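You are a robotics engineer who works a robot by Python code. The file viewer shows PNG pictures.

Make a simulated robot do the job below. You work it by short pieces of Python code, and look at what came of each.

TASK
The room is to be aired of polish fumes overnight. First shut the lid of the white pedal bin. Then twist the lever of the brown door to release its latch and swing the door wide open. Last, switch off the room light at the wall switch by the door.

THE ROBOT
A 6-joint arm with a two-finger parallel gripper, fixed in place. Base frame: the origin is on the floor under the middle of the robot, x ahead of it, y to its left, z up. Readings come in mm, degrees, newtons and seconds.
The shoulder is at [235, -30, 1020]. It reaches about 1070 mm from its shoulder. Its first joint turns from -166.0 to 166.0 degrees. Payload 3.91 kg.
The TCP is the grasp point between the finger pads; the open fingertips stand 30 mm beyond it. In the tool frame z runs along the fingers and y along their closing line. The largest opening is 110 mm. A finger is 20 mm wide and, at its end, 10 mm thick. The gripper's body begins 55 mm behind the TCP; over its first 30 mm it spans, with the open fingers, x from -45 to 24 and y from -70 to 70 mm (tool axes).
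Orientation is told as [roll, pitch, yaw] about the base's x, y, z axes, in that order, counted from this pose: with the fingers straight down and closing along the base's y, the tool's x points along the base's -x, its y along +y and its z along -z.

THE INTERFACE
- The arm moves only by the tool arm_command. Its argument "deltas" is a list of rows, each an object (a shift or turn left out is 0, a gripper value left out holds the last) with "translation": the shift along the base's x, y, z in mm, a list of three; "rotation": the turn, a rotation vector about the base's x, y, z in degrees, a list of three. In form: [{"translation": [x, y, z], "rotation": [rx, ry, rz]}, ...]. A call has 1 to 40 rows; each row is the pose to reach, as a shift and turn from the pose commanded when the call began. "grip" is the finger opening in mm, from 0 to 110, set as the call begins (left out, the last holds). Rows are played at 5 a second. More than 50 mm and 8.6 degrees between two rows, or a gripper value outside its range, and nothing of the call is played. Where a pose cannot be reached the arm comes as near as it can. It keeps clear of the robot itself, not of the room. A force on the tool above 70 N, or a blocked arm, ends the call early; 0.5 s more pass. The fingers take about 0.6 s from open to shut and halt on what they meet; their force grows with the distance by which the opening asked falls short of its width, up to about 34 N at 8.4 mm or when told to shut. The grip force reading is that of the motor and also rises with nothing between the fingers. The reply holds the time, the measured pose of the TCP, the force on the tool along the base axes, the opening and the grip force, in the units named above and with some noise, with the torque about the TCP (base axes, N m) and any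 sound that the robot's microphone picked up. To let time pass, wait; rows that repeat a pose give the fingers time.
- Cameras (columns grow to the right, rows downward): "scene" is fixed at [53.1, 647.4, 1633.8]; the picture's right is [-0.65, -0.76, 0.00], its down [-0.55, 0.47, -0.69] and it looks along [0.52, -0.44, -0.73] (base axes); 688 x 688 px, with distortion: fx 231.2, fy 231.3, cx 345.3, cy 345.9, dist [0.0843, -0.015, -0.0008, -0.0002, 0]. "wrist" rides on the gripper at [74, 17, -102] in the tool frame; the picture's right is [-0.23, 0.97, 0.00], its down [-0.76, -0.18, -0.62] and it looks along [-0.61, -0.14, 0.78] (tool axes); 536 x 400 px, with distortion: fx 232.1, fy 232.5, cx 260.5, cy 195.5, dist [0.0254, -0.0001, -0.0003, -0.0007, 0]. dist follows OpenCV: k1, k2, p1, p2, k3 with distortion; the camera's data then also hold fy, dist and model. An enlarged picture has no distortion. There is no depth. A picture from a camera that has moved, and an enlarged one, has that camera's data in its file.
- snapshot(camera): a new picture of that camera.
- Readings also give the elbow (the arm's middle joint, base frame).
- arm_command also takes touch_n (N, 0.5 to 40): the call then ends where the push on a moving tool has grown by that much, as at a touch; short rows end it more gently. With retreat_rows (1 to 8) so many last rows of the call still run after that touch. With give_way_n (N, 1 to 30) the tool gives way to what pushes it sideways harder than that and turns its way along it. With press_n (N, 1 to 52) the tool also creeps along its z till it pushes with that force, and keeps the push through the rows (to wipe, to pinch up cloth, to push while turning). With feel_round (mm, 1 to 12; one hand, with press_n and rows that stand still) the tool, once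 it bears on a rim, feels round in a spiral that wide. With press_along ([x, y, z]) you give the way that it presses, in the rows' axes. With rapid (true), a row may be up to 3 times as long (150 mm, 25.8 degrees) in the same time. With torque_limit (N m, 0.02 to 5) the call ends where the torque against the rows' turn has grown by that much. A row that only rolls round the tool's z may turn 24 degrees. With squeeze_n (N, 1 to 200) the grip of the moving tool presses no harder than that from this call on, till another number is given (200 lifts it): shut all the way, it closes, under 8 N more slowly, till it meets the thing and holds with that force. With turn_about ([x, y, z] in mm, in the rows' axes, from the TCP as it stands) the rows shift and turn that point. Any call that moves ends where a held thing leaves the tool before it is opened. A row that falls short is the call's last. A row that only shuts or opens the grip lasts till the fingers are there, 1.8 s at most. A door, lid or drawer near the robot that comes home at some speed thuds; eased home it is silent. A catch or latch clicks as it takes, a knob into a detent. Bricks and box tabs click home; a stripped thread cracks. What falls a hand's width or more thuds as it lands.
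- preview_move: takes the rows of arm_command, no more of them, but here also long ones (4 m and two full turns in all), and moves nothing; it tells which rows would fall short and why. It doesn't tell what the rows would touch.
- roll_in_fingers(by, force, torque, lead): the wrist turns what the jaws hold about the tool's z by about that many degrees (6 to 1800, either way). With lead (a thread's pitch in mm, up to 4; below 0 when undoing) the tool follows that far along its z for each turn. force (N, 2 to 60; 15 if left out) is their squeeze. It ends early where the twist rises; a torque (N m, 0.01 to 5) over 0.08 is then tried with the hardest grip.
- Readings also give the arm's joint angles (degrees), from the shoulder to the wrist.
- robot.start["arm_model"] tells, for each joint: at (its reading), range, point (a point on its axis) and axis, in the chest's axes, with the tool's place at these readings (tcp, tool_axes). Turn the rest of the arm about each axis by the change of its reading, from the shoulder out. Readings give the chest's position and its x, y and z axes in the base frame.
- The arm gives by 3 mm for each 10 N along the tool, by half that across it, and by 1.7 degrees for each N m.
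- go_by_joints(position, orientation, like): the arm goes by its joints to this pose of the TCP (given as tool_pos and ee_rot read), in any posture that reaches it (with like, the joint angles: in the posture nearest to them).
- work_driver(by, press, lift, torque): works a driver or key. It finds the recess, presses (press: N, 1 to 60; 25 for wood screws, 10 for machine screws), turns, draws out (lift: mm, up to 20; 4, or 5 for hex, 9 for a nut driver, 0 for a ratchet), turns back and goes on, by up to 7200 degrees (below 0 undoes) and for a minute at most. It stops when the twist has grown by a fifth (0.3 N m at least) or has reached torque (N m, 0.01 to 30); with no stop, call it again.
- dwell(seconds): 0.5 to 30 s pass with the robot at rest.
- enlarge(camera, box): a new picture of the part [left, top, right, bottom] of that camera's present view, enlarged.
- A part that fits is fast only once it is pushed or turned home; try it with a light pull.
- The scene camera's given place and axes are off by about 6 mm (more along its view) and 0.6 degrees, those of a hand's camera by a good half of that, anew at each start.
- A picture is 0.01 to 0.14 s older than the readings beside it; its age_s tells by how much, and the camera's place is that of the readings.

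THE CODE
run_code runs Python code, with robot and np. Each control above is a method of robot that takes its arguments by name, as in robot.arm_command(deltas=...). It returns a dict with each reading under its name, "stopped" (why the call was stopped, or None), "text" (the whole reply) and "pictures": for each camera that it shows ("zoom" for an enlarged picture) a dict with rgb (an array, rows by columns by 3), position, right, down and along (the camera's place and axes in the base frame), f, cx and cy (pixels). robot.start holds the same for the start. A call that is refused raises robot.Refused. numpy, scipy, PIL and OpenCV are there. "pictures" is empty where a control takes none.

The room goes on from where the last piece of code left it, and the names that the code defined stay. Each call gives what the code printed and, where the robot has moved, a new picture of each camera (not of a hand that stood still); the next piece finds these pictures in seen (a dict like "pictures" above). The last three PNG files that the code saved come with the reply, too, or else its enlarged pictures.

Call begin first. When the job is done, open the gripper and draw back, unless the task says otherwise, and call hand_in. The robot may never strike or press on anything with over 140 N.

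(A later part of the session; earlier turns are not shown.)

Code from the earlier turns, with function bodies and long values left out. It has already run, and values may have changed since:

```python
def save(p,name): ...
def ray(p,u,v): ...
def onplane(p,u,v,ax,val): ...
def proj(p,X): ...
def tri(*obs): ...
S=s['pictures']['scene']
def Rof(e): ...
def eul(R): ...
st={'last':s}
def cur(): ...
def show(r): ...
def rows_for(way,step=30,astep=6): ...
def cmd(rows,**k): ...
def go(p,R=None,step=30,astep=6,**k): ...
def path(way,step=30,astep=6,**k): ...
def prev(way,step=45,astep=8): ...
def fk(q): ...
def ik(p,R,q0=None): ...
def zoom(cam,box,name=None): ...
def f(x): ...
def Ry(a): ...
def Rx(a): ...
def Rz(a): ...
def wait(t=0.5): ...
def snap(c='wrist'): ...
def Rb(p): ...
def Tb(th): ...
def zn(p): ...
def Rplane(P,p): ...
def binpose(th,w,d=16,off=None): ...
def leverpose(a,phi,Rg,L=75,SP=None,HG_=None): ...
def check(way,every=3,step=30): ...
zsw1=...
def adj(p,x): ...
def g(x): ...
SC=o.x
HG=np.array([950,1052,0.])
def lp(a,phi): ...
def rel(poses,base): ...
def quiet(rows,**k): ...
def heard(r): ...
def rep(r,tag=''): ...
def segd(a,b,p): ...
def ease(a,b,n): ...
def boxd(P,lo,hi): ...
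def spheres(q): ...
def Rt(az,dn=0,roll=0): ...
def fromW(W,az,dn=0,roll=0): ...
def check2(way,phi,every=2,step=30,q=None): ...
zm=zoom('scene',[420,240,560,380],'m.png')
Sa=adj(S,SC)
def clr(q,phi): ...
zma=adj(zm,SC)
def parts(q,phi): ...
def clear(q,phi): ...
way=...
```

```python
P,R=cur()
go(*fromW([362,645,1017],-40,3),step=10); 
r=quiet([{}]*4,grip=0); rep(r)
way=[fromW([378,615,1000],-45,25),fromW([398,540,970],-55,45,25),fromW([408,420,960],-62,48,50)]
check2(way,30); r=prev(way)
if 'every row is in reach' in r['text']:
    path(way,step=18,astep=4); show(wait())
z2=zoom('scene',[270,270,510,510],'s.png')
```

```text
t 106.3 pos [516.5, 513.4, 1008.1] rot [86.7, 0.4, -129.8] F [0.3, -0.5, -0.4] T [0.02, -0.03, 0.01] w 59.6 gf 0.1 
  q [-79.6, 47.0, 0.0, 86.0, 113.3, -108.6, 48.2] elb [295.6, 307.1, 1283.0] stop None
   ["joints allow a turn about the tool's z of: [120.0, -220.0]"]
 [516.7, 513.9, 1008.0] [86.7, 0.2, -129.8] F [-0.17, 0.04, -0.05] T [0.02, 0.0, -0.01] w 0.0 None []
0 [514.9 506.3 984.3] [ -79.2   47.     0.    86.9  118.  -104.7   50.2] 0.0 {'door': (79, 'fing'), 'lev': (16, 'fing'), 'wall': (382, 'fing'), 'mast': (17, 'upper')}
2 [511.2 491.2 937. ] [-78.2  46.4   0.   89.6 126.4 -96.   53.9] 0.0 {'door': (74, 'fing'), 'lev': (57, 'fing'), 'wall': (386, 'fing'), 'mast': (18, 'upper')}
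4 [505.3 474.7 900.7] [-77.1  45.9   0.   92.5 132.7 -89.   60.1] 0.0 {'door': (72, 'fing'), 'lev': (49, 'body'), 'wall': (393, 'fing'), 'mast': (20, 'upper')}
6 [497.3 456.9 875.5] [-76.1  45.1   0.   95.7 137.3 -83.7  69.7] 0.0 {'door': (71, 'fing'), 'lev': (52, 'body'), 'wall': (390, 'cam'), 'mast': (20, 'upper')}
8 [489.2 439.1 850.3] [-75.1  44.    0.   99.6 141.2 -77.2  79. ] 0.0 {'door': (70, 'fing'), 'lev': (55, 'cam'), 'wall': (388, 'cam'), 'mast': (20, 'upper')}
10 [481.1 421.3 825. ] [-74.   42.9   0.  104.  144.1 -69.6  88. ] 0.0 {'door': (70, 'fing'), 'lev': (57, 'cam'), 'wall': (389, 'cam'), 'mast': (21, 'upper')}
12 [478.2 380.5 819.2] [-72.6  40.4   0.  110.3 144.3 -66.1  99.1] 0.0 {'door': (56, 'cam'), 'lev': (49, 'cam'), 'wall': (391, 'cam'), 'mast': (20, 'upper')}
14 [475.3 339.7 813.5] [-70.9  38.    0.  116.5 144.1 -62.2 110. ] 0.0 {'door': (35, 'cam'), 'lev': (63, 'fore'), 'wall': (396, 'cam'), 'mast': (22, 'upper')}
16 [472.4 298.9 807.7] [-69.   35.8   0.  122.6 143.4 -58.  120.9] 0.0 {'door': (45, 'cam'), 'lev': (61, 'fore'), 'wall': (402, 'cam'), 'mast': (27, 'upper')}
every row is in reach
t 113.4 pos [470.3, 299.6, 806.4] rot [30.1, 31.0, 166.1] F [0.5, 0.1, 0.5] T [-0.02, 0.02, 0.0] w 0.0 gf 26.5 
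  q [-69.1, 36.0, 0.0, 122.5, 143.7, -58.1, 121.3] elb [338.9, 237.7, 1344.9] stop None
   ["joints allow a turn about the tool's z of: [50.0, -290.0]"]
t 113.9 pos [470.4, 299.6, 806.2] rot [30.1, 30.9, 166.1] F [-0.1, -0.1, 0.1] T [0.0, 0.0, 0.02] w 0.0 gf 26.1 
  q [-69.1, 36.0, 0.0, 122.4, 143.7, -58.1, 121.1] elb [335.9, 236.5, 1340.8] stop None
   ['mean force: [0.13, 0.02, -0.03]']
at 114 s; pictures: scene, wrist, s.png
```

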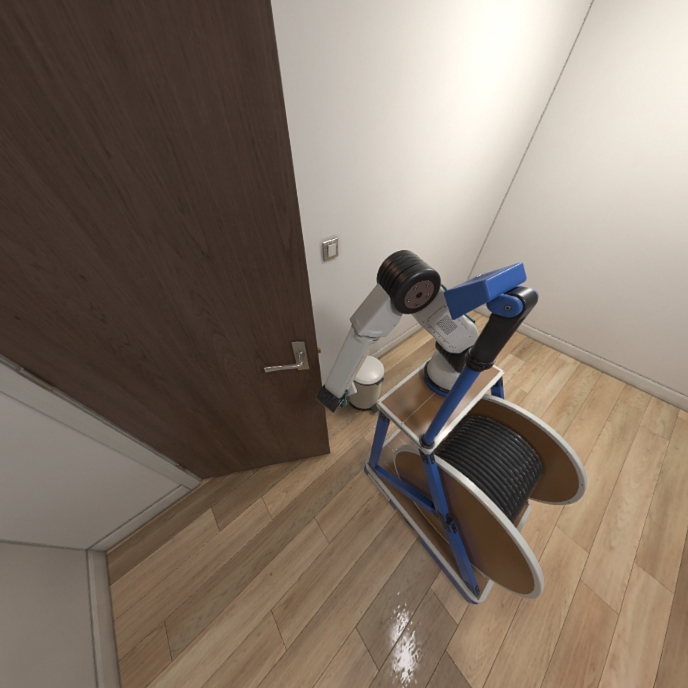

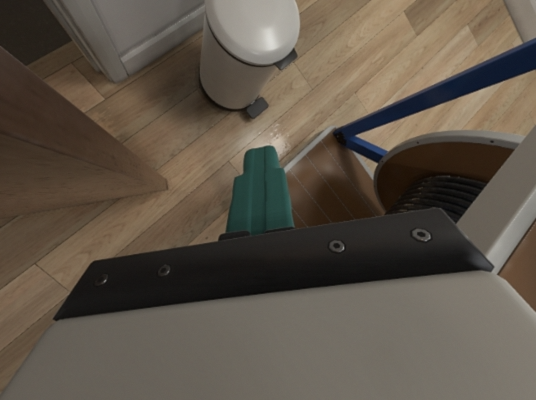

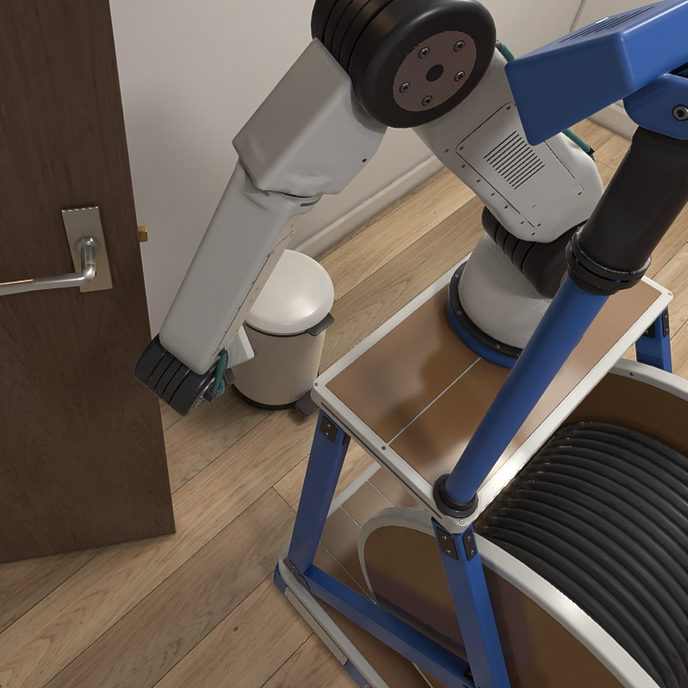

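```python
Wc=seen['wrist']
for uv in [(168,190),(166,178)]:
    X=onplane(Wc,*uv,2,8); print(X,(X-HG)@Rz(-30))
for uv in [(0,213),(0,48)]:
    o,r=ray(Wc,*uv); od=(o-HG)@Rz(-30); rd=r@Rz(-30); print(od+rd*(-790-od[1])/rd[1])
way=[fromW([450,270,980],-55,42,45),fromW([540,130,1080],-35,20,20),fromW([575,20,1180],0,10)]
check2(way,30,3); r=prev(way)
if 'every row is in reach' in r['text']:
    path(way,step=22,astep=5); show(wait())
way=[fromW([590,10,1180],50,10),fromW([670,50,1180],97,8)]
check2(way,30,2); r=prev(way)
```

```text
[555.1 363.6   8. ] [   2.2 -793.6    8. ]
[592.4 339.5   8. ] [  46.5 -795.9    8. ]
[ -29.  -790.   821.9]
[  42.2 -790.   795.7]
0 [481.6 273.9 812.3] [-67.2  34.3   0.  125.7 140.4 -57.2 120.6] 0.0 {'door': (50, 'cam'), 'lev': (61, 'fore'), 'wall': (394, 'cam'), 'mast': (28, 'upper')}
3 [515.1 196.7 830.6] [-60.2  29.3   0.  134.8 128.8 -54.9 119.4] 0.0 {'door': (62, 'body'), 'lev': (65, 'fore'), 'wall': (364, 'cam'), 'mast': (35, 'upper')}
6 [555.2 131.2 861.4] [-52.   24.2   0.  140.7 115.7 -56.1 114.7] 0.0 {'door': (79, 'fore'), 'lev': (69, 'fore'), 'wall': (330, 'cam'), 'mast': (52, 'upper')}
9 [608.7  89.3 917.1] [-44.2  18.2   0.  142.5 102.4 -61.  102.1] 0.0 {'door': (96, 'fore'), 'lev': (82, 'fore'), 'wall': (290, 'cam'), 'mast': (70, 'upper')}
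12 [662.2  47.4 972.8] [-34.8  12.2   0.  143.5  86.8 -61.9  89.1] 0.0 {'door': (125, 'fore'), 'lev': (113, 'fore'), 'wall': (236, 'fing'), 'mast': (91, 'upper')}
15 [ 707.7   19.6 1026.7] [-26.    6.5   0.  143.6  69.5 -58.   78.4] 0.0 {'door': (163, 'fore'), 'lev': (158, 'fore'), 'wall': (188, 'fing'), 'mast': (106, 'upper')}
18 [ 737.3   19.8 1077.1] [-19.5   0.7   0.  143.5  50.1 -50.   73.2] 0.0 {'door': (199, 'fore'), 'lev': (203, 'fore'), 'wall': (155, 'fing'), 'mast': (115, 'upper')}
21 [ 767.    19.9 1127.6] [-11.2  -3.6   0.  140.6  25.1 -38.8  75.7] 0.0 {'door': (223, 'cam'), 'lev': (250, 'cam'), 'wall': (124, 'fing'), 'mast': (123, 'upper')}
22 [ 776.9   20.  1144.4] [ -8.4  -4.4   0.  138.9  14.3 -35.3  79.7] 0.0 {'door': (230, 'cam'), 'lev': (261, 'cam'), 'wall': (115, 'fing'), 'mast': (124, 'upper')}
every row is in reach
t 120.3 pos [777.8, 17.4, 1145.4] rot [80.0, 0.0, -90.2] F [0.2, 0.5, 0.4] T [0.02, 0.01, 0.0] w 0.0 gf 26.7 
  q [-8.2, -4.6, 0.0, 138.8, 14.6, -35.0, 79.4] elb [243.9, -31.8, 1451.9] stop None
   ["joints allow a turn about the tool's z of: [90.0, -250.0]"]
t 120.8 pos [776.9, 18.8, 1145.7] rot [80.1, 0.0, -90.3] F [0.7, -0.9, 0.1] T [0.0, 0.01, 0.0] w 0.0 gf 26.5 
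  q [-8.2, -4.5, 0.0, 138.7, 14.7, -35.1, 79.4] elb [240.1, -29.9, 1452.3] stop None
   ['mean force: [0.55, 0.14, 0.02]']
0 [ 770.6   35.  1145.6] [ -7.9  -5.3   0.  139.7   4.5 -34.6  86.7] 0.0 {'door': (221, 'cam'), 'lev': (255, 'cam'), 'wall': (121, 'fing'), 'mast': (124, 'upper')}
2 [ 757.9   67.4 1145.3] [ -7.   -6.1   0.  140.5 -16.3 -35.5 101.7] 0.0 {'door': (205, 'cam'), 'lev': (240, 'cam'), 'wall': (134, 'fing'), 'mast': (125, 'upper')}
4 [ 745.2   99.8 1145. ] [ -6.2  -5.8   0.  140.3 -34.7 -39.2 114.4] 0.0 {'door': (193, 'cam'), 'lev': (229, 'cam'), 'wall': (149, 'fing'), 'mast': (125, 'upper')}
6 [ 732.5  132.2 1144.7] [ -6.   -4.6   0.  139.1 -49.5 -44.6 123.4] 0.0 {'door': (183, 'cam'), 'lev': (220, 'cam'), 'wall': (164, 'fing'), 'mast': (124, 'upper')}
8 [ 719.8  164.7 1144.4] [ -6.4  -2.7   0.  137.1 -61.  -50.9 129.4] 0.0 {'door': (174, 'cam'), 'lev': (188, 'fing'), 'wall': (179, 'fing'), 'mast': (124, 'upper')}
10 [ 701.1  186.4 1146.2] [ -5.9  -0.7   0.  135.  -71.8 -59.3 133.8] 0.0 {'door': (163, 'fing'), 'lev': (164, 'fing'), 'wall': (201, 'fing'), 'mast': (124, 'upper')}
12 [ 682.5  208.1 1147.9] [ -6.4   1.7   0.  132.2 -80.4 -67.4 136.2] 0.0 {'door': (131, 'fing'), 'lev': (145, 'fing'), 'wall': (212, 'body'), 'mast': (125, 'upper')}
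14 [ 663.9  229.8 1149.7] [ -8.    4.6   0.  128.8 -87.5 -75.  137.4] 0.0 {'door': (99, 'fing'), 'lev': (130, 'fing'), 'wall': (212, 'fore'), 'mast': (126, 'upper')}
16 [ 645.3  251.5 1151.5] [-10.4   7.6   0.  125.  -93.6 -82.1 137.8] 0.0 {'door': (68, 'fing'), 'lev': (121, 'fing'), 'wall': (189, 'fore'), 'mast': (127, 'upper')}
every row is in reach
at 121 s; pictures: scene, wrist
```

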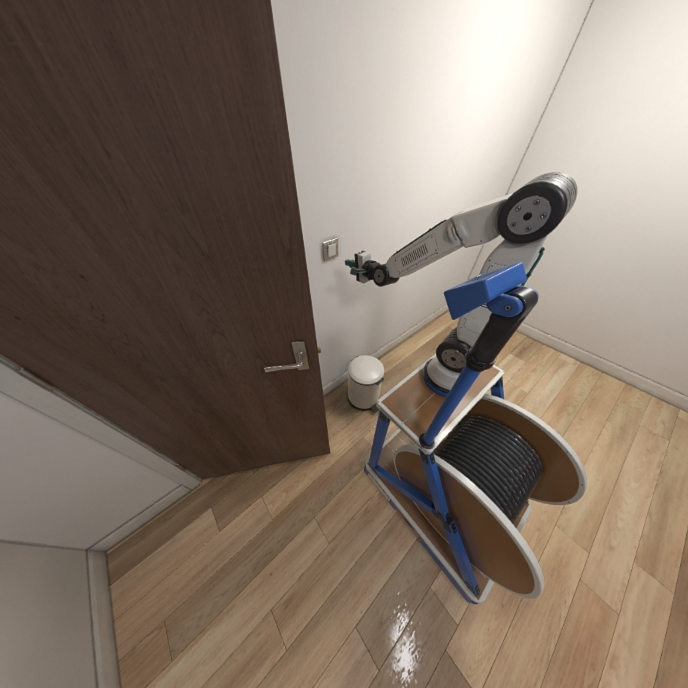

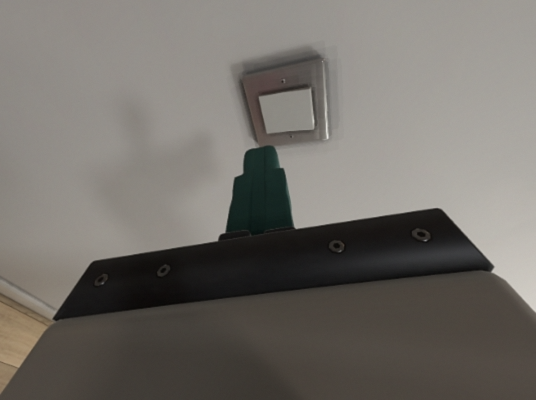

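```python
def pushpose(phi,rc=740,z=1145,az=100,dn=6,t=48):
    R=Rt(az,dn); C=HG+Rz(-phi)@np.array([t,-rc,0.]); C[2]=z
    return C-30*R[:,2]-10*R[:,0],R
way=[fromW([590,10,1180],50,10),fromW([680,50,1180],97,8),pushpose(27)]
check2(way,30,3); r=prev(way)
q=st['last']['joint angles']; q,e=ik(*pushpose(27),[-20,15,0,120,-90,-85,130])
for p in range(30,93,5):
    q,e=ik(*pushpose(p),q); print(p,pushpose(p)[0],q,round(e,1),clear(q,p))
if 'every row is in reach' in r['text']:
    path(way,step=22,astep=5); show(wait())
```

```text
0 [ 770.6   35.  1145.6] [ -7.9  -5.3   0.  139.7   4.5 -34.6  86.7] 0.0 {'door': (221, 'cam'), 'lev': (255, 'cam'), 'wall': (121, 'fing'), 'mast': (124, 'upper')}
3 [ 751.5   83.6 1145.1] [ -6.5  -6.1   0.  140.5 -26.  -37.  108.5] 0.0 {'door': (199, 'cam'), 'lev': (234, 'cam'), 'wall': (141, 'fing'), 'mast': (125, 'upper')}
6 [ 732.5  132.2 1144.7] [ -6.   -4.6   0.  139.1 -49.5 -44.6 123.4] 0.0 {'door': (183, 'cam'), 'lev': (220, 'cam'), 'wall': (164, 'fing'), 'mast': (124, 'upper')}
9 [ 711.7  175.5 1145.3] [ -6.   -1.6   0.  136.  -66.8 -55.1 131.9] 0.0 {'door': (175, 'cam'), 'lev': (176, 'fing'), 'wall': (189, 'fing'), 'mast': (124, 'upper')}
12 [ 687.5  208.1 1147.9] [ -6.3   2.3   0.  131.5 -80.5 -67.4 136.3] 0.0 {'door': (134, 'fing'), 'lev': (145, 'fing'), 'wall': (207, 'body'), 'mast': (126, 'upper')}
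15 [ 663.3  240.6 1150.6] [ -8.9   7.1   0.  125.7 -90.8 -78.7 137.9] 0.0 {'door': (89, 'fing'), 'lev': (124, 'fing'), 'wall': (192, 'fore'), 'mast': (128, 'upper')}
18 [ 663.6  297.4 1149.8] [-15.4  11.9   0.  120.2 -90.6 -80.2 138.4] 0.0 {'door': (52, 'fing'), 'lev': (96, 'fing'), 'wall': (166, 'fore'), 'mast': (125, 'upper')}
20 [ 671.8  343.2 1148.1] [-20.1  15.3   0.  116.2 -87.8 -78.5 138.7] 0.0 {'door': (36, 'fing'), 'lev': (71, 'body'), 'wall': (152, 'fore'), 'mast': (122, 'upper')}
every row is in reach
30 [ 636.6  359.5 1148.1] [-23.4  12.4   0.  120.4 -85.3 -76.1 137.3] 0.0 {'door': (-2, 'fing'), 'lev': (60, 'body'), 'wall': (187, 'fore'), 'mast': (112, 'upper')}
35 [ 579.9  390.6 1148.1] [-30.    8.2   0.  126.  -80.1 -71.5 135.2] 0.0 {'door': (-2, 'fing'), 'lev': (56, 'body'), 'wall': (244, 'fore'), 'mast': (99, 'upper')}
40 [ 526.1  426.6 1148.1] [-38.1   5.4   0.  129.6 -73.7 -66.1 133. ] 0.0 {'door': (-2, 'fing'), 'lev': (52, 'body'), 'wall': (298, 'fore'), 'mast': (85, 'elbow')}
45 [ 475.7  467.2 1148.1] [-47.    4.2   0.  131.  -66.1 -60.3 130.3] 0.0 {'door': (-2, 'fing'), 'lev': (49, 'body'), 'wall': (348, 'fore'), 'mast': (63, 'elbow')}
50 [ 429.   511.9 1148.1] [-56.1   4.9   0.  130.1 -57.9 -54.6 126.9] 0.0 {'door': (-3, 'fing'), 'lev': (46, 'body'), 'wall': (395, 'fore'), 'mast': (41, 'elbow')}
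55 [ 386.4  560.6 1148.1] [-64.4   7.4   0.  127.1 -49.7 -49.4 123.2] 0.0 {'door': (-3, 'fing'), 'lev': (44, 'body'), 'wall': (438, 'fore'), 'mast': (15, 'elbow')}
60 [ 348.2  612.8 1148.1] [-71.4  11.3   0.  121.9 -42.4 -44.9 119.6] 0.0 {'door': (-4, 'fing'), 'lev': (43, 'body'), 'wall': (476, 'fore'), 'mast': (-9, 'elbow')}
65 [ 314.6  668.1 1148.1] [-77.   16.2   0.  115.  -36.6 -40.7 116.8] 0.0 {'door': (-4, 'fing'), 'lev': (42, 'body'), 'wall': (509, 'fore'), 'mast': (-24, 'elbow')}
70 [ 286.1  726.2 1148.1] [-81.1  21.9   0.  106.4 -32.7 -36.6 115.2] 0.0 {'door': (-5, 'fing'), 'lev': (42, 'body'), 'wall': (538, 'fore'), 'mast': (-43, 'upper')}
75 [ 262.7  786.5 1148.1] [-84.1  28.4   0.   96.  -30.9 -32.  115.2] 0.0 {'door': (-6, 'fing'), 'lev': (42, 'body'), 'wall': (561, 'fore'), 'mast': (-50, 'upper')}
80 [ 244.6  848.6 1148.1] [-86.2  35.7   0.   83.8 -31.7 -26.9 117.4] 0.0 {'door': (-6, 'fing'), 'lev': (41, 'body'), 'wall': (579, 'fore'), 'mast': (-56, 'upper')}
85 [ 232.   912.  1148.1] [-87.5  44.3   0.   68.7 -37.4 -20.8 124.2] 0.0 {'door': (-7, 'fing'), 'lev': (40, 'body'), 'wall': (589, 'elbow'), 'mast': (-24, 'upper')}
90 [ 225.   976.4 1148.1] [-88.2  55.6   0.   47.8 -58.6 -13.8 146.6] 0.0 {'door': (-8, 'fing'), 'lev': (39, 'body'), 'wall': (593, 'elbow'), 'mast': (7, 'upper')}
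t 126.4 pos [674.6, 342.0, 1147.5] rot [83.6, -0.3, 10.4] F [0.0, -0.2, -0.4] T [-0.01, 0.01, 0.02] w 0.0 gf 27.0 
  q [-19.9, 15.5, 0.0, 115.8, -88.6, -78.6, 138.9] elb [379.6, 22.9, 1422.4] stop None
   ["joints allow a turn about the tool's z of: [30.0, -310.0]"]
t 126.9 pos [674.4, 341.8, 1147.4] rot [83.6, -0.3, 10.3] F [0.6, 1.0, -0.8] T [0.02, 0.01, 0.03] w 0.0 gf 26.4 
  q [-19.9, 15.5, 0.0, 115.8, -88.5, -78.6, 138.9] elb [379.6, 22.9, 1422.4] stop None
   ['mean force: [-0.54, 0.19, 0.03]']
at 127 s; pictures: scene, wrist
```

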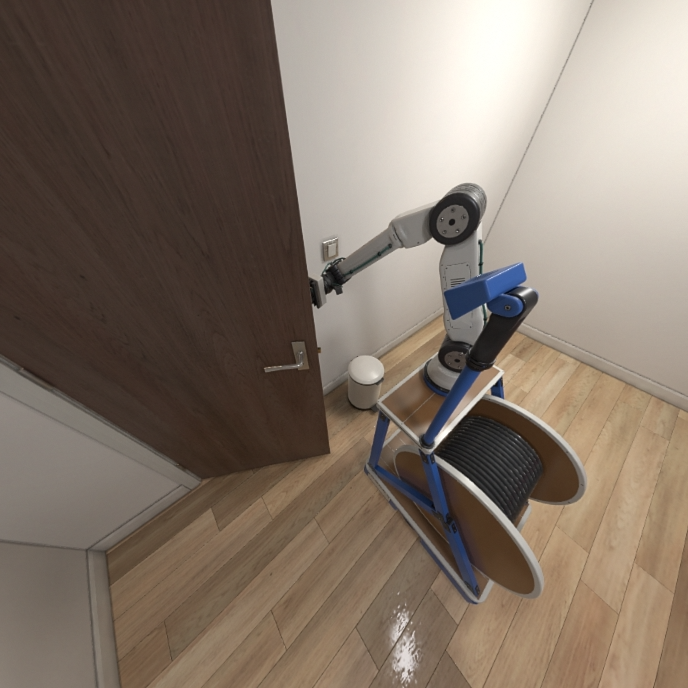

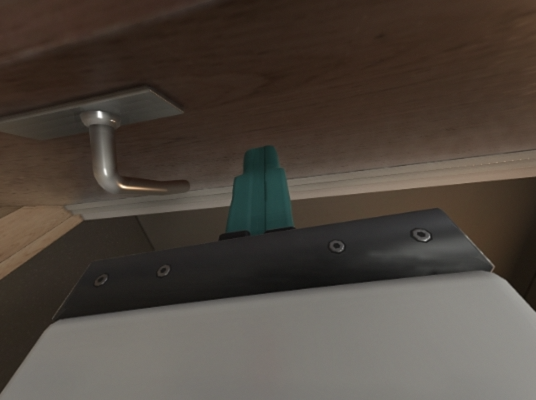

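```python
path([pushpose(p) for p in np.arange(27.5,33.1,.5)],touch_n=15)
for a,b in((33,42),(42,52)):
    r=quiet(rel([pushpose(p) for p in ease(a,b,20)]+[pushpose(b)]*2,pushpose(a))); rep(r,b)
    if r['stopped']: break
show(wait(1))
for rc,az in ((600,105),(560,105),(520,105)):
    q=st['last']['joint angles']; print(rc,az)
    for p in (49,55,65,75,80,85,88,90):
        q,e=ik(*pushpose(p,rc,1130,az,4),q); print('  ',p,pushpose(p,rc,1130,az,4)[0],q,round(e,1),clear(q,p))
```

```text
t 130.6 pos [601.7, 379.1, 1148.9] rot [84.2, 0.0, 9.8] F [0.5, -0.5, -0.1] T [-0.04, 0.02, -0.02] w 0.0 gf 26.5 
  q [-27.4, 9.6, 0.0, 124.1, -82.0, -73.2, 136.1] elb [333.4, 21.5, 1438.3] stop None
   ["joints allow a turn about the tool's z of: [30.0, -300.0]"]
42 [504.3, 443.6, 1147.3] [84.1, 0.0, 9.8] F [0.61, -0.53, -0.07] T [-0.04, -0.04, -0.04] w 0.0 None []
52 [410.0, 532.2, 1148.0] [84.1, 0.0, 9.8] F [0.24, -0.13, -0.27] T [0.0, -0.01, -0.01] w 0.0 None []
t 140.6 pos [410.1, 532.1, 1148.0] rot [84.1, 0.0, 9.8] F [0.2, 0.3, -0.7] T [0.03, -0.01, 0.01] w 0.0 gf 26.6 
  q [-59.8, 5.6, 0.0, 129.2, -54.0, -52.2, 125.3] elb [276.7, 45.0, 1445.0] stop None
   ['mean force: [0.12, 0.02, -0.16]']
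600 105
   49 [ 546.1  595.8 1132.1] [-49.6  23.7   0.  107.3 -68.7 -61.7 134.8] 0.0 {'door': (-3, 'fing'), 'lev': (23, 'body'), 'wall': (260, 'fore'), 'mast': (59, 'upper')}
   55 [ 503.4  642.2 1132.1] [-55.9  24.9   0.  105.4 -63.9 -57.1 133.4] 0.0 {'door': (-3, 'fing'), 'lev': (25, 'body'), 'wall': (303, 'fore'), 'mast': (42, 'upper')}
   65 [ 443.9  728.6 1132.1] [-65.   30.    0.   97.  -57.8 -49.3 132.7] 0.0 {'door': (-4, 'fing'), 'lev': (27, 'body'), 'wall': (363, 'fore'), 'mast': (22, 'upper')}
   75 [ 400.3  824.  1132.1] [-71.6  38.6   0.   82.  -56.4 -41.2 135.9] 0.0 {'door': (-6, 'fing'), 'lev': (32, 'body'), 'wall': (406, 'fore'), 'mast': (20, 'upper')}
   80 [ 384.9  874.2 1132.1] [-74.   44.5   0.   71.6 -58.7 -37.  140.3] 0.0 {'door': (-7, 'fing'), 'lev': (36, 'body'), 'wall': (422, 'fore'), 'mast': (27, 'upper')}
   85 [ 373.9  925.6 1132.1] [-75.8  51.8   0.   58.1 -64.7 -32.6 148.5] 0.0 {'door': (-8, 'fing'), 'lev': (40, 'body'), 'wall': (433, 'fore'), 'mast': (53, 'upper')}
   88 [ 369.4  956.8 1132.1] [-76.6  57.5   0.   47.3 -71.7 -30.  156.9] 0.0 {'door': (-9, 'fing'), 'lev': (43, 'body'), 'wall': (437, 'fore'), 'mast': (53, 'upper')}
   90 [ 367.4  977.7 1132.1] [-77.1  62.5   0.   37.7 -79.4 -28.4 165.8] 0.0 {'door': (-9, 'fing'), 'lev': (45, 'body'), 'wall': (439, 'fore'), 'mast': (52, 'upper')}
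560 105
   49 [ 576.3  622.1 1132.1] [-49.1  28.    0.  100.3 -70.6 -61.2 137.9] 0.0 {'door': (-3, 'fing'), 'lev': (26, 'body'), 'wall': (230, 'fore'), 'mast': (68, 'upper')}
   55 [ 536.2  665.2 1132.1] [-54.6  29.    0.   98.6 -66.6 -56.9 136.8] 0.0 {'door': (-3, 'fing'), 'lev': (32, 'body'), 'wall': (270, 'fore'), 'mast': (53, 'upper')}
   65 [ 480.2  745.5 1132.1] [-62.7  33.6   0.   90.9 -61.8 -49.6 136.8] 0.0 {'door': (-4, 'fing'), 'lev': (44, 'body'), 'wall': (326, 'fore'), 'mast': (39, 'upper')}
   75 [ 438.9  834.4 1132.1] [-68.9  41.6   0.   76.7 -61.3 -42.  140.7] 0.0 {'door': (-6, 'fing'), 'lev': (57, 'body'), 'wall': (368, 'fore'), 'mast': (42, 'upper')}
   80 [ 424.2  881.2 1132.1] [-71.2  47.2   0.   66.6 -64.  -38.1 145.5] 0.0 {'door': (-7, 'fing'), 'lev': (63, 'body'), 'wall': (382, 'fore'), 'mast': (52, 'upper')}
   85 [ 413.7  929.1 1132.1] [-73.1  54.4   0.   53.2 -70.2 -34.1 154.1] 0.0 {'door': (-8, 'fing'), 'lev': (70, 'body'), 'wall': (393, 'fore'), 'mast': (65, 'upper')}
   88 [ 409.4  958.2 1132.1] [-73.9  60.2   0.   42.1 -77.5 -31.8 162.9] 0.0 {'door': (-9, 'fing'), 'lev': (74, 'body'), 'wall': (397, 'fore'), 'mast': (61, 'upper')}
   90 [ 407.4  977.7 1132.1] [-74.5  65.5   0.   31.9 -85.1 -30.5 172. ] 0.7 {'door': (-8, 'fing'), 'lev': (77, 'body'), 'wall': (399, 'fore'), 'mast': (58, 'upper')}
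520 105
   49 [ 606.4  648.3 1132.1] [-48.6  32.5   0.   92.7 -72.6 -60.6 141.4] 0.0 {'door': (-3, 'fing'), 'lev': (47, 'body'), 'wall': (200, 'fore'), 'mast': (81, 'upper')}
   55 [ 569.   688.1 1132.1] [-53.4  33.4   0.   91.2 -69.4 -56.7 140.6] 0.0 {'door': (-3, 'fing'), 'lev': (57, 'body'), 'wall': (238, 'fore'), 'mast': (68, 'upper')}
   65 [ 516.4  762.4 1132.1] [-60.7  37.5   0.   84.1 -65.8 -49.9 141.2] 0.0 {'door': (-4, 'fing'), 'lev': (73, 'body'), 'wall': (290, 'fore'), 'mast': (60, 'upper')}
   75 [ 477.5  844.7 1132.1] [-66.4  45.    0.   70.6 -66.2 -42.8 145.8] 0.0 {'door': (-6, 'fing'), 'lev': (89, 'body'), 'wall': (329, 'fore'), 'mast': (66, 'upper')}
   80 [ 463.6  888.1 1132.1] [-68.6  50.4   0.   60.7 -69.2 -39.2 151. ] 0.0 {'door': (-7, 'fing'), 'lev': (97, 'body'), 'wall': (343, 'fore'), 'mast': (77, 'upper')}
   85 [ 453.6  932.5 1132.1] [-70.5  57.6   0.   47.1 -76.  -35.7 160.2] 0.0 {'door': (-8, 'fing'), 'lev': (105, 'body'), 'wall': (353, 'fore'), 'mast': (71, 'upper')}
   88 [ 449.4  959.6 1132.1] [-71.3  64.    0.   34.8 -84.  -33.8 170.1] 0.0 {'door': (-9, 'fing'), 'lev': (109, 'body'), 'wall': (357, 'fore'), 'mast': (67, 'upper')}
   90 [ 447.4  977.7 1132.1] [-72.   67.    0.   29.7 -85.2 -32.5 172. ] 9.7 {'door': (-2, 'fing'), 'lev': (110, 'body'), 'wall': (364, 'fore'), 'mast': (65, 'upper')}
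at 141 s; pictures: scene, wrist
```

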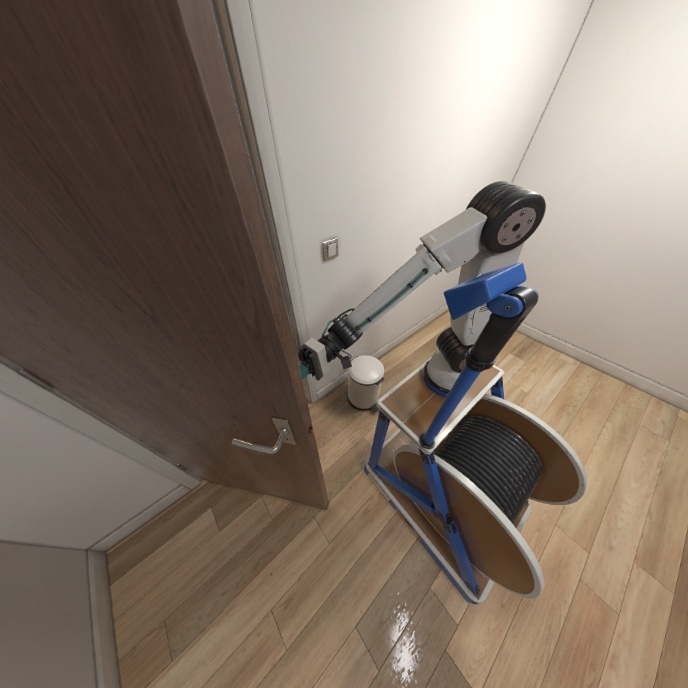

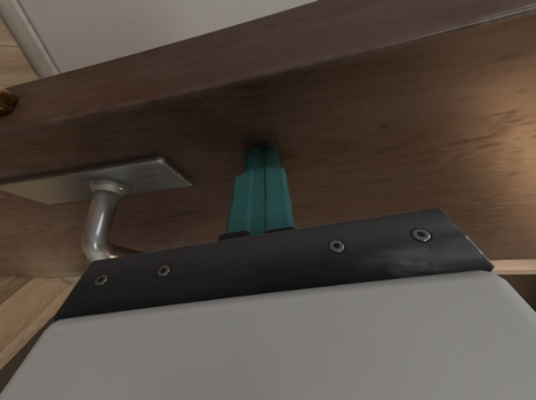

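```python
def pp2(p): 
    return pushpose(p,560,1135,np.interp(p,[50,70,90],[100,95,86]),np.interp(p,[50,90],[4,0]))
way=[pushpose(49),pp2(48)]
check2(way,52,2); prev(way+[pp2(p) for p in range(50,93,2)])
q=st['last']['joint angles']
for p in (49,55,65,75,80,85,88,90,92):
    q,e=ik(*pp2(p),q); print('  ',p,pp2(p)[0],q,round(e,1),clear(q,p))
path(way,step=15); wait()
path([pp2(p) for p in np.arange(48.5,55.1,.5)],touch_n=15)
for a,b in((55,65),(65,75)):
    r=quiet(rel([pp2(p) for p in ease(a,b,20)]+[pp2(b)]*2,pp2(a))); rep(r,b)
    if r['stopped']: break
show(wait(1))
```

```text
0 [ 424.1  517.4 1148.1] [-57.1   5.2   0.  129.9 -56.7 -54.  126.4] 0.0 {'door': (15, 'fing'), 'lev': (54, 'body'), 'wall': (400, 'fore'), 'mast': (38, 'elbow')}
2 [ 458.5  518.5 1146.6] [-53.3   7.8   0.  127.  -60.5 -56.3 128.4] 0.0 {'door': (35, 'fing'), 'lev': (62, 'body'), 'wall': (366, 'fore'), 'mast': (46, 'elbow')}
4 [ 499.3  550.3 1143.4] [-51.7  13.8   0.  119.7 -62.3 -57.2 130.2] 0.0 {'door': (35, 'fing'), 'lev': (59, 'body'), 'wall': (325, 'fore'), 'mast': (51, 'upper')}
6 [ 540.2  582.1 1140.2] [-50.3  19.8   0.  111.8 -64.2 -57.6 132.5] 0.0 {'door': (35, 'fing'), 'lev': (57, 'body'), 'wall': (284, 'fore'), 'mast': (55, 'upper')}
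8 [ 581.   613.9 1137.1] [-49.2  25.7   0.  103.2 -66.1 -57.7 135.5] 0.0 {'door': (35, 'fing'), 'lev': (56, 'body'), 'wall': (243, 'fore'), 'mast': (63, 'upper')}
every row is in reach
   49 [ 573.9  620.6 1137.1] [-50.2  25.8   0.  103.1 -65.3 -57.  135.1] 0.0 {'door': (-2, 'fing'), 'lev': (26, 'body'), 'wall': (250, 'fore'), 'mast': (60, 'upper')}
   55 [ 533.2  663.4 1136.8] [-56.1  26.7   0.  102.  -58.7 -52.3 131.9] 0.0 {'door': (-3, 'fing'), 'lev': (29, 'body'), 'wall': (295, 'fore'), 'mast': (43, 'upper')}
   65 [ 476.   743.1 1136.3] [-65.2  31.    0.   95.4 -47.5 -44.4 126.4] 0.0 {'door': (-3, 'fing'), 'lev': (35, 'body'), 'wall': (361, 'fore'), 'mast': (24, 'upper')}
   75 [ 432.9  831.2 1135.8] [-72.4  38.6   0.   82.9 -36.6 -35.6 120.6] 0.0 {'door': (-4, 'fing'), 'lev': (41, 'body'), 'wall': (417, 'fore'), 'mast': (16, 'upper')}
   80 [ 417.1  877.6 1135.5] [-75.3  43.6   0.   74.2 -31.1 -30.5 117.2] 0.0 {'door': (-4, 'fing'), 'lev': (43, 'body'), 'wall': (441, 'fore'), 'mast': (17, 'upper')}
   85 [ 405.4  925.1 1135.3] [-77.6  49.9   0.   62.9 -26.3 -24.6 114.1] 0.0 {'door': (-4, 'fing'), 'lev': (46, 'body'), 'wall': (460, 'fore'), 'mast': (41, 'upper')}
   88 [ 400.4  954.  1135.1] [-78.8  54.5   0.   54.4 -24.  -20.3 112.6] 0.0 {'door': (-5, 'fing'), 'lev': (48, 'body'), 'wall': (470, 'fore'), 'mast': (43, 'upper')}
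   90 [ 397.9  973.4 1135. ] [-79.5  58.2   0.   47.4 -23.  -17.  112.1] 0.0 {'door': (-5, 'fing'), 'lev': (49, 'body'), 'wall': (476, 'fore'), 'mast': (42, 'upper')}
   92 [ 396.5  992.9 1135. ] [-79.8  63.    0.   38.3 -29.  -12.9 118.4] 0.0 {'door': (-5, 'fing'), 'lev': (51, 'body'), 'wall': (477, 'fore'), 'mast': (42, 'upper')}
t 144.3 pos [582.6, 614.2, 1138.7] rot [86.0, 0.0, 10.4] F [0.8, -0.8, -0.3] T [0.0, 0.02, -0.03] w 0.0 gf 26.6 
  q [-49.1, 25.8, 0.0, 102.9, -66.7, -57.9, 135.9] elb [381.1, 140.9, 1388.0] stop None
   ["joints allow a turn about the tool's z of: [30.0, -300.0]"]
t 148.1 pos [533.3, 662.6, 1135.0] rot [86.6, -0.2, 8.9] F [-0.1, 0.2, 0.5] T [0.02, -0.02, -0.04] w 0.0 gf 27.3 
  q [-56.1, 26.8, 0.0, 102.2, -58.5, -52.5, 131.5] elb [363.5, 161.8, 1386.0] stop None
   ["joints allow a turn about the tool's z of: [40.0, -300.0]"]
65 [474.6, 742.1, 1134.7] [87.6, 0.2, 6.2] F [-0.04, 0.28, -0.19] T [0.02, -0.03, 0.04] w 0.0 None []
75 [433.0, 831.5, 1134.4] [88.9, 0.2, 2.8] F [-0.22, 0.14, -0.45] T [-0.01, 0.0, -0.01] w 0.0 None []
t 158.0 pos [433.1, 831.5, 1134.3] rot [88.9, 0.2, 2.8] F [-0.2, -0.2, -0.2] T [0.01, -0.01, 0.04] w 0.0 gf 26.2 
  q [-72.4, 38.7, 0.0, 83.1, -36.1, -36.2, 120.3] elb [326.0, 255.0, 1329.5] stop None
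   ['mean force: [-0.07, -0.05, 0.02]']
at 158 s; pictures: scene, wrist
```

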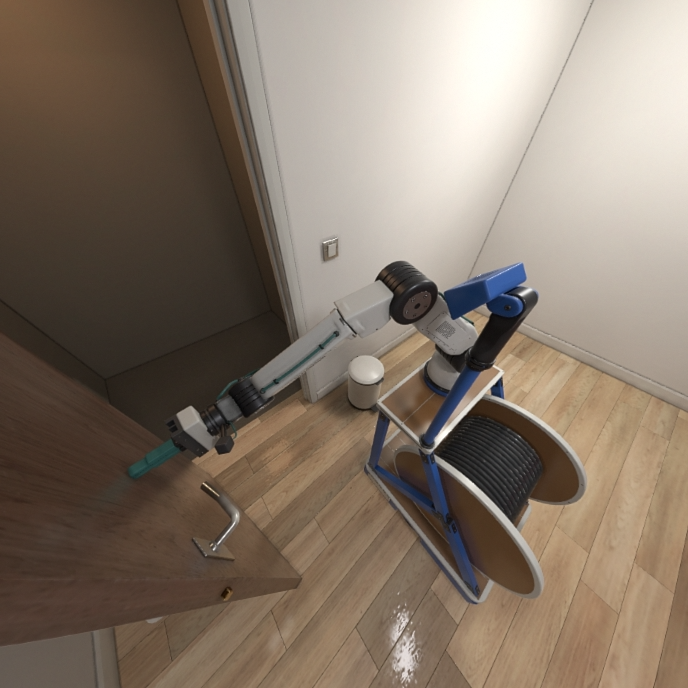

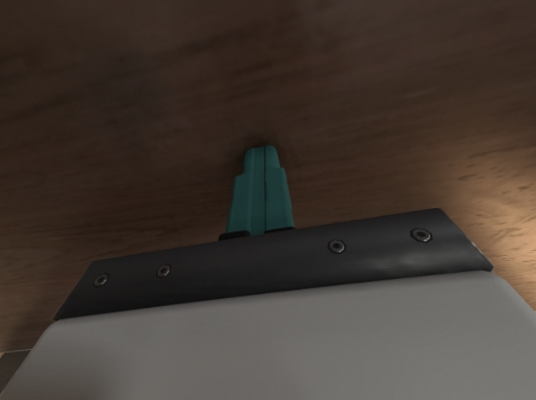

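```python
r=quiet(rel([pp2(p) for p in np.arange(75.5,90.1,.5)]+[pp2(90)]*2,pp2(75)),touch_n=8); show(r)
show(wait(1))
P,R=cur(); go(P-R[:,2]*70+[25,0,0],R,step=12); show(wait(2))
zd2=zoom('scene',[60,440,308,688],'s.png')
```

```text
t 164.6 pos [398.5, 975.3, 1132.8] rot [90.1, 0.3, -4.2] F [0.3, -0.1, -0.1] T [0.02, 0.02, 0.03] w 0.0 gf 26.7 
  q [-79.4, 58.3, 0.0, 47.6, -22.3, -17.2, 111.8] elb [303.5, 350.0, 1210.2] stop None
   ['mean force: [0.05, 0.34, 0.27]', "joints allow a turn about the tool's z of: [60.0, -280.0]"]
t 165.6 pos [398.7, 975.3, 1132.8] rot [90.1, 0.3, -4.2] F [-0.5, 0.2, 0.0] T [0.02, 0.02, 0.03] w 0.0 gf 26.4 
  q [-79.4, 58.3, 0.0, 47.7, -22.3, -17.3, 111.8] elb [303.5, 350.0, 1210.2] stop None
   ['mean force: [0.08, -0.2, -0.07]']
t 167.3 pos [416.7, 903.8, 1133.7] rot [90.3, 0.5, -4.1] F [-1.1, -0.7, -1.1] T [-0.03, -0.04, -0.03] w 0.0 gf 26.6 
  q [-77.1, 47.0, 0.0, 68.9, -19.5, -27.4, 107.8] elb [314.1, 305.5, 1281.6] stop None
   ["joints allow a turn about the tool's z of: [60.0, -280.0]"]
t 169.3 pos [416.4, 904.2, 1133.4] rot [90.1, 0.4, -4.1] F [0.5, -0.5, 0.2] T [-0.03, -0.02, 0.06] w 0.0 gf 26.7 
  q [-77.1, 47.0, 0.0, 68.8, -19.5, -27.3, 107.9] elb [314.1, 305.5, 1281.6] stop None
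   ['mean force: [0.03, -0.19, -0.09]']
at 169 s; pictures: scene, wrist, s.png
```

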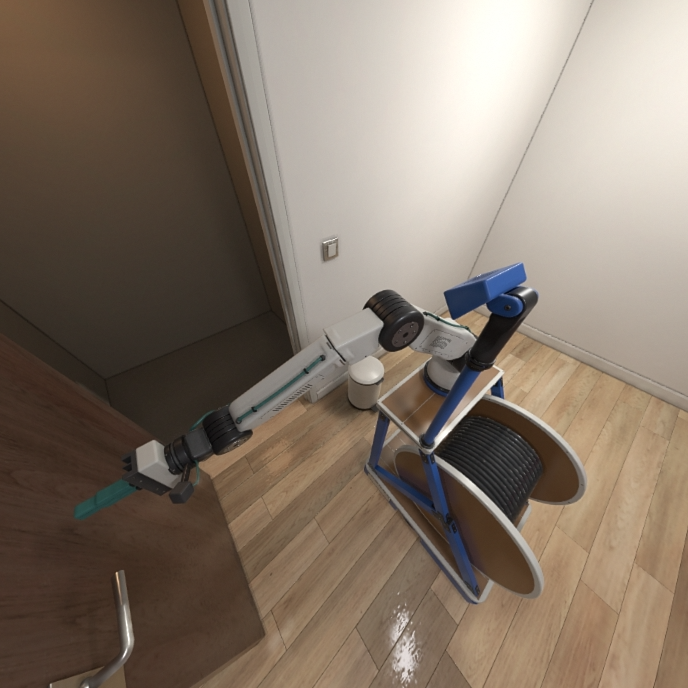

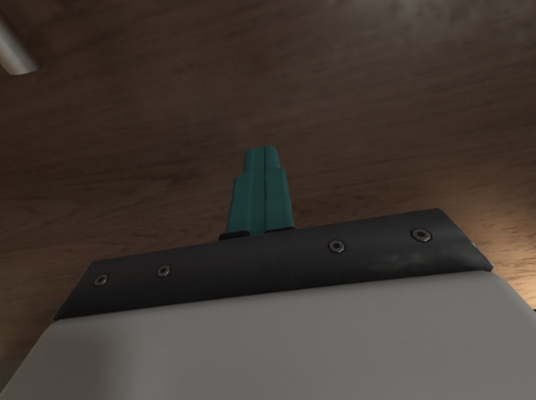

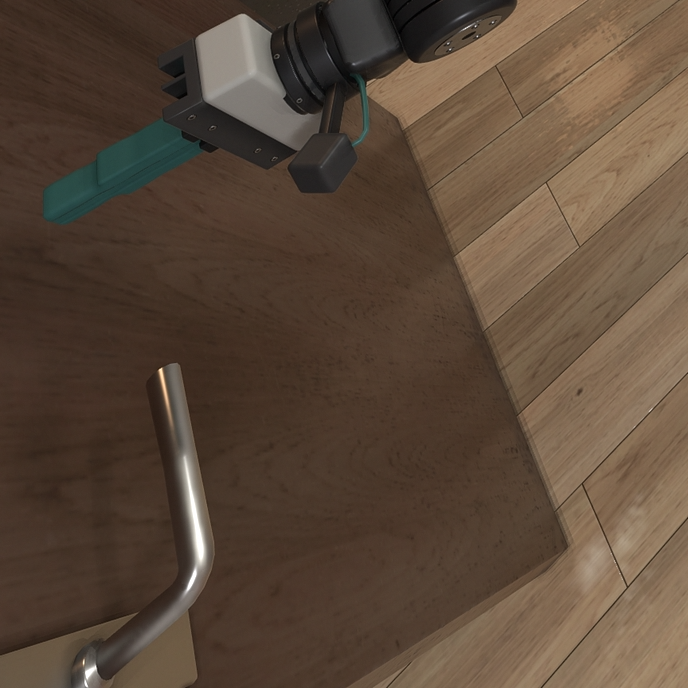

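```python
za=adj(zd2,SC); a=onplane(za,566,547,2,8); b=onplane(za,402,127,2,8)
print(a,b,'angle',np.degrees(np.arctan2(b[0]-a[0],b[1]-a[1])))
way=[fromW([500,480,1170],75,5),fromW([580,200,1180],45,8),fromW([590,0,1180],0,6)]
check2(way,90,4); r=prev(way)
if 'every row is in reach' in r['text']:
    path(way,step=28,astep=5); show(wait())
    Rs=Rt(0,6); TIP=np.array([931,-1,1159.])
    go(TIP-Rs[:,2]*(30+45),Rs,step=15); show(wait())
    zs3=zoom('wrist',[170,40,370,190],'w.png'); zs4=zoom('scene',[300,220,380,300],'s.png')
```

```text
[ 164.2 1024.9    8. ] [ 923.5 1012.5    8. ] angle 90.93590023081595
0 [ 431.6  879.  1135.5] [-75.8  43.8   0.   74.1 -18.7 -28.7 106.8] 0.0 {'door': (89, 'fing'), 'lev': (123, 'fing'), 'wall': (447, 'fore'), 'mast': (16, 'upper')}
4 [ 492.2  778.1 1143.8] [-70.   32.6   0.   91.5 -18.6 -32.7 105.6] 0.0 {'door': (189, 'fing'), 'lev': (217, 'fing'), 'wall': (396, 'body'), 'mast': (14, 'upper')}
8 [ 552.9  677.3 1152.1] [-62.5  23.3   0.  104.1 -22.4 -34.4 107.7] 0.0 {'door': (290, 'fing'), 'lev': (327, 'fing'), 'wall': (341, 'body'), 'mast': (22, 'upper')}
12 [ 605.4  574.6 1151.9] [-55.6  15.6   0.  115.3 -17.4 -36.1 103.3] 0.0 {'door': (394, 'fing'), 'lev': (437, 'fing'), 'wall': (299, 'fing'), 'mast': (40, 'upper')}
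16 [ 657.9  471.9 1151.7] [-46.9   9.4   0.  123.3 -16.2 -36.9 102.1] 0.0 {'door': (498, 'fing'), 'lev': (532, 'cam'), 'wall': (243, 'fing'), 'mast': (66, 'elbow')}
20 [ 710.4  369.2 1151.5] [-36.5   5.1   0.  128.3 -18.1 -36.9 103.2] 0.0 {'door': (603, 'fing'), 'lev': (625, 'cam'), 'wall': (188, 'fing'), 'mast': (89, 'elbow')}
24 [ 741.1  257.7 1153.2] [-27.4   0.2   0.  134.  -10.5 -37.1  97.4] 0.0 {'door': (707, 'cam'), 'lev': (710, 'cam'), 'wall': (154, 'fing'), 'mast': (104, 'elbow')}
28 [ 764.6  143.1 1155.6] [-17.7  -3.1   0.  137.6  -1.6 -37.7  91. ] 0.0 {'door': (790, 'cam'), 'lev': (796, 'cam'), 'wall': (128, 'fing'), 'mast': (118, 'elbow')}
32 [ 788.    28.6 1158. ] [ -7.4  -3.3   0.  137.7   5.8 -38.5  85.8] 0.0 {'door': (876, 'cam'), 'lev': (881, 'upper'), 'wall': (104, 'fing'), 'mast': (124, 'upper')}
33 [ 793.9    0.  1158.6] [ -4.8  -2.8   0.  137.2   7.7 -38.7  84.5] 0.0 {'door': (897, 'cam'), 'lev': (881, 'upper'), 'wall': (98, 'fing'), 'mast': (124, 'upper')}
every row is in reach
t 177.2 pos [794.0, -0.9, 1158.9] rot [84.0, -0.3, -89.8] F [0.6, 0.9, -0.3] T [-0.01, 0.04, 0.0] w 0.0 gf 26.9 
  q [-4.5, -2.9, 0.0, 137.2, 6.9, -38.4, 84.7] elb [254.0, -30.1, 1450.6] stop None
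   ["joints allow a turn about the tool's z of: [80.0, -250.0]"]
t 177.7 pos [794.0, -0.9, 1158.7] rot [83.9, -0.3, -89.9] F [0.7, -0.4, -0.6] T [0.0, 0.0, 0.07] w 0.0 gf 26.7 
  q [-4.5, -2.9, 0.0, 137.2, 7.2, -38.4, 84.5] elb [254.0, -30.1, 1450.6] stop None
   ['mean force: [-0.18, 0.03, 0.31]']
t 179.0 pos [857.2, -1.2, 1168.3] rot [84.1, 0.1, -90.0] F [-0.8, 0.3, -0.7] T [-0.02, -0.01, 0.0] w 0.0 gf 26.2 
  q [-4.0, 4.1, 0.0, 127.9, 6.7, -36.2, 85.1] elb [305.0, -25.6, 1446.1] stop None
   ["joints allow a turn about the tool's z of: [80.0, -250.0]"]
t 179.5 pos [856.9, -1.2, 1168.2] rot [84.1, 0.1, -90.0] F [-0.2, -0.3, 0.4] T [-0.02, -0.01, 0.0] w 0.0 gf 26.0 
  q [-4.0, 4.0, 0.0, 127.9, 6.6, -36.3, 85.1] elb [307.2, -27.8, 1445.5] stop None
   ['mean force: [0.11, 0.45, -0.08]']
at 180 s; pictures: scene, wrist, w.png, s.png
```

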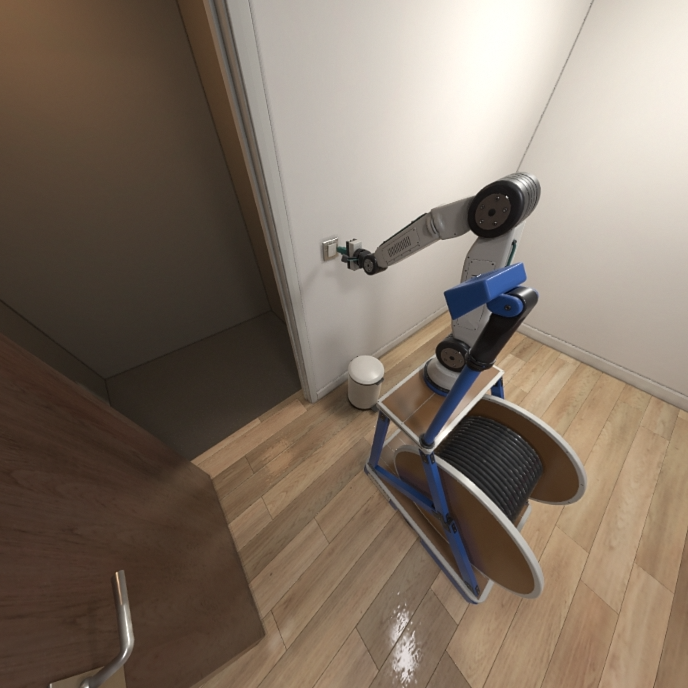

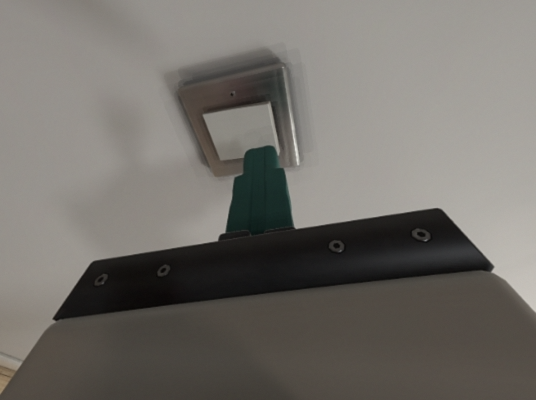

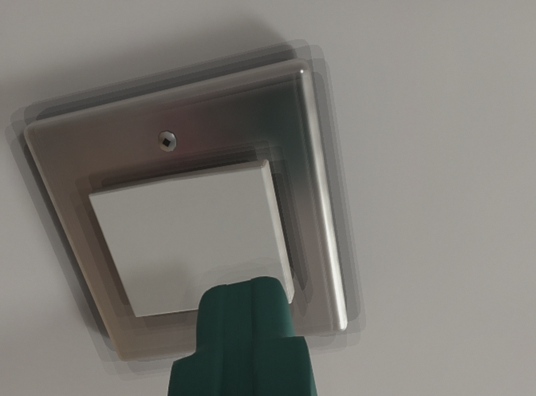

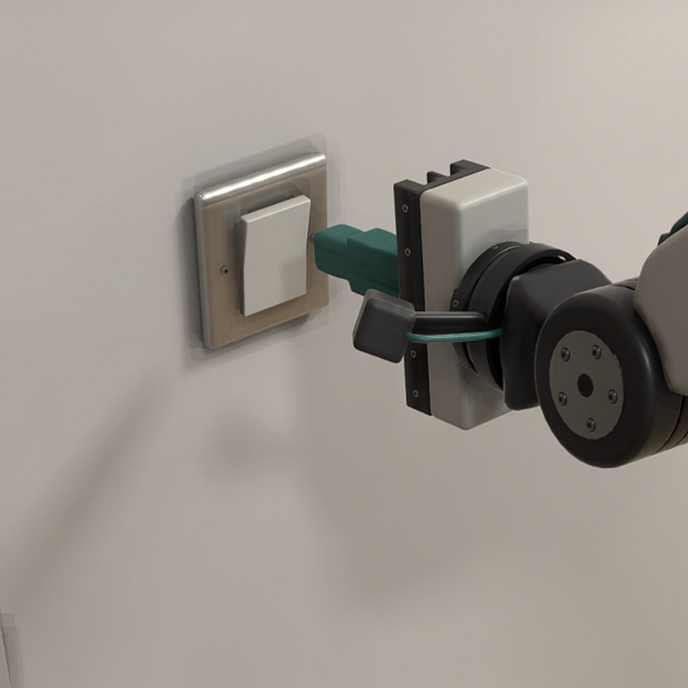

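```python
print(tri((zs3,262,163),(zsw1,485,54)),tri((zs3,90,195),(zsw1,295,99)))
go(TIP-Rs[:,2]*(30+10),Rs,step=6,touch_n=4); wait()
b0=snap('scene')['rgb'].mean()
r=go(TIP-Rs[:,2]*30+[10,0,0],Rs,step=1,touch_n=8)
P,R=cur(); go(P-[50,0,0],R,step=10); show(wait(1))
print(b0,snap('scene')['rgb'].mean())
zs3=zoom('wrist',[170,40,370,190],'w.png'); zs4=zoom('scene',[300,220,380,300],'s.png')
```

```text
(array([ 934.3,   20.8, 1171.3]), array([0.6, 0.6])) (array([ 939. ,   21. , 1116.9]), array([0.1, 0.1]))
t 181.4 pos [893.0, -1.3, 1164.7] rot [84.1, 0.1, -90.0] F [-0.3, 0.5, 0.8] T [-0.02, -0.02, -0.02] w 0.0 gf 26.4 
  q [-3.7, 8.7, 0.0, 122.9, 6.1, -35.8, 85.5] elb [341.0, -22.4, 1437.2] stop None
   ["joints allow a turn about the tool's z of: [80.0, -250.0]"]
t 185.6 pos [904.1, -0.7, 1160.6] rot [84.1, 0.1, -90.0] F [-1.2, 0.5, 1.6] T [-0.01, 0.0, 0.0] w 0.0 gf 26.5 
  q [-3.6, 10.1, 0.0, 121.5, 6.0, -35.8, 85.6] elb [353.5, -22.6, 1435.3] stop stopped in row 16: the force on the tool changed by as much as was asked; the commanded pose now lies on the row's line, as far along as the tool got
   ["joints allow a turn about the tool's z of: [80.0, -250.0]", 'heard: click', "stopped in row 16: the force on the tool changed by as much as was asked; the commanded pose now lies on the row's line, as far along as the tool got"]
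t 186.9 pos [851.4, -0.6, 1160.2] rot [84.1, 0.1, -90.0] F [0.0, 0.3, 0.2] T [0.02, -0.02, 0.02] w 0.0 gf 26.8 
  q [-3.9, 4.0, 0.0, 129.2, 6.3, -37.5, 85.5] elb [307.0, -27.8, 1443.2] stop None
   ["joints allow a turn about the tool's z of: [80.0, -250.0]"]
t 187.9 pos [851.7, -0.7, 1160.3] rot [84.1, 0.1, -90.0] F [0.3, -0.2, -0.6] T [0.02, 0.0, 0.04] w 0.0 gf 26.7 
  q [-3.9, 4.1, 0.0, 129.1, 6.3, -37.5, 85.4] elb [307.2, -24.0, 1445.7] stop None
   ['mean force: [0.17, -0.07, -0.18]']
116.01808691635118 60.28181477600505
at 188 s; pictures: scene, wrist, w.png, s.png
```

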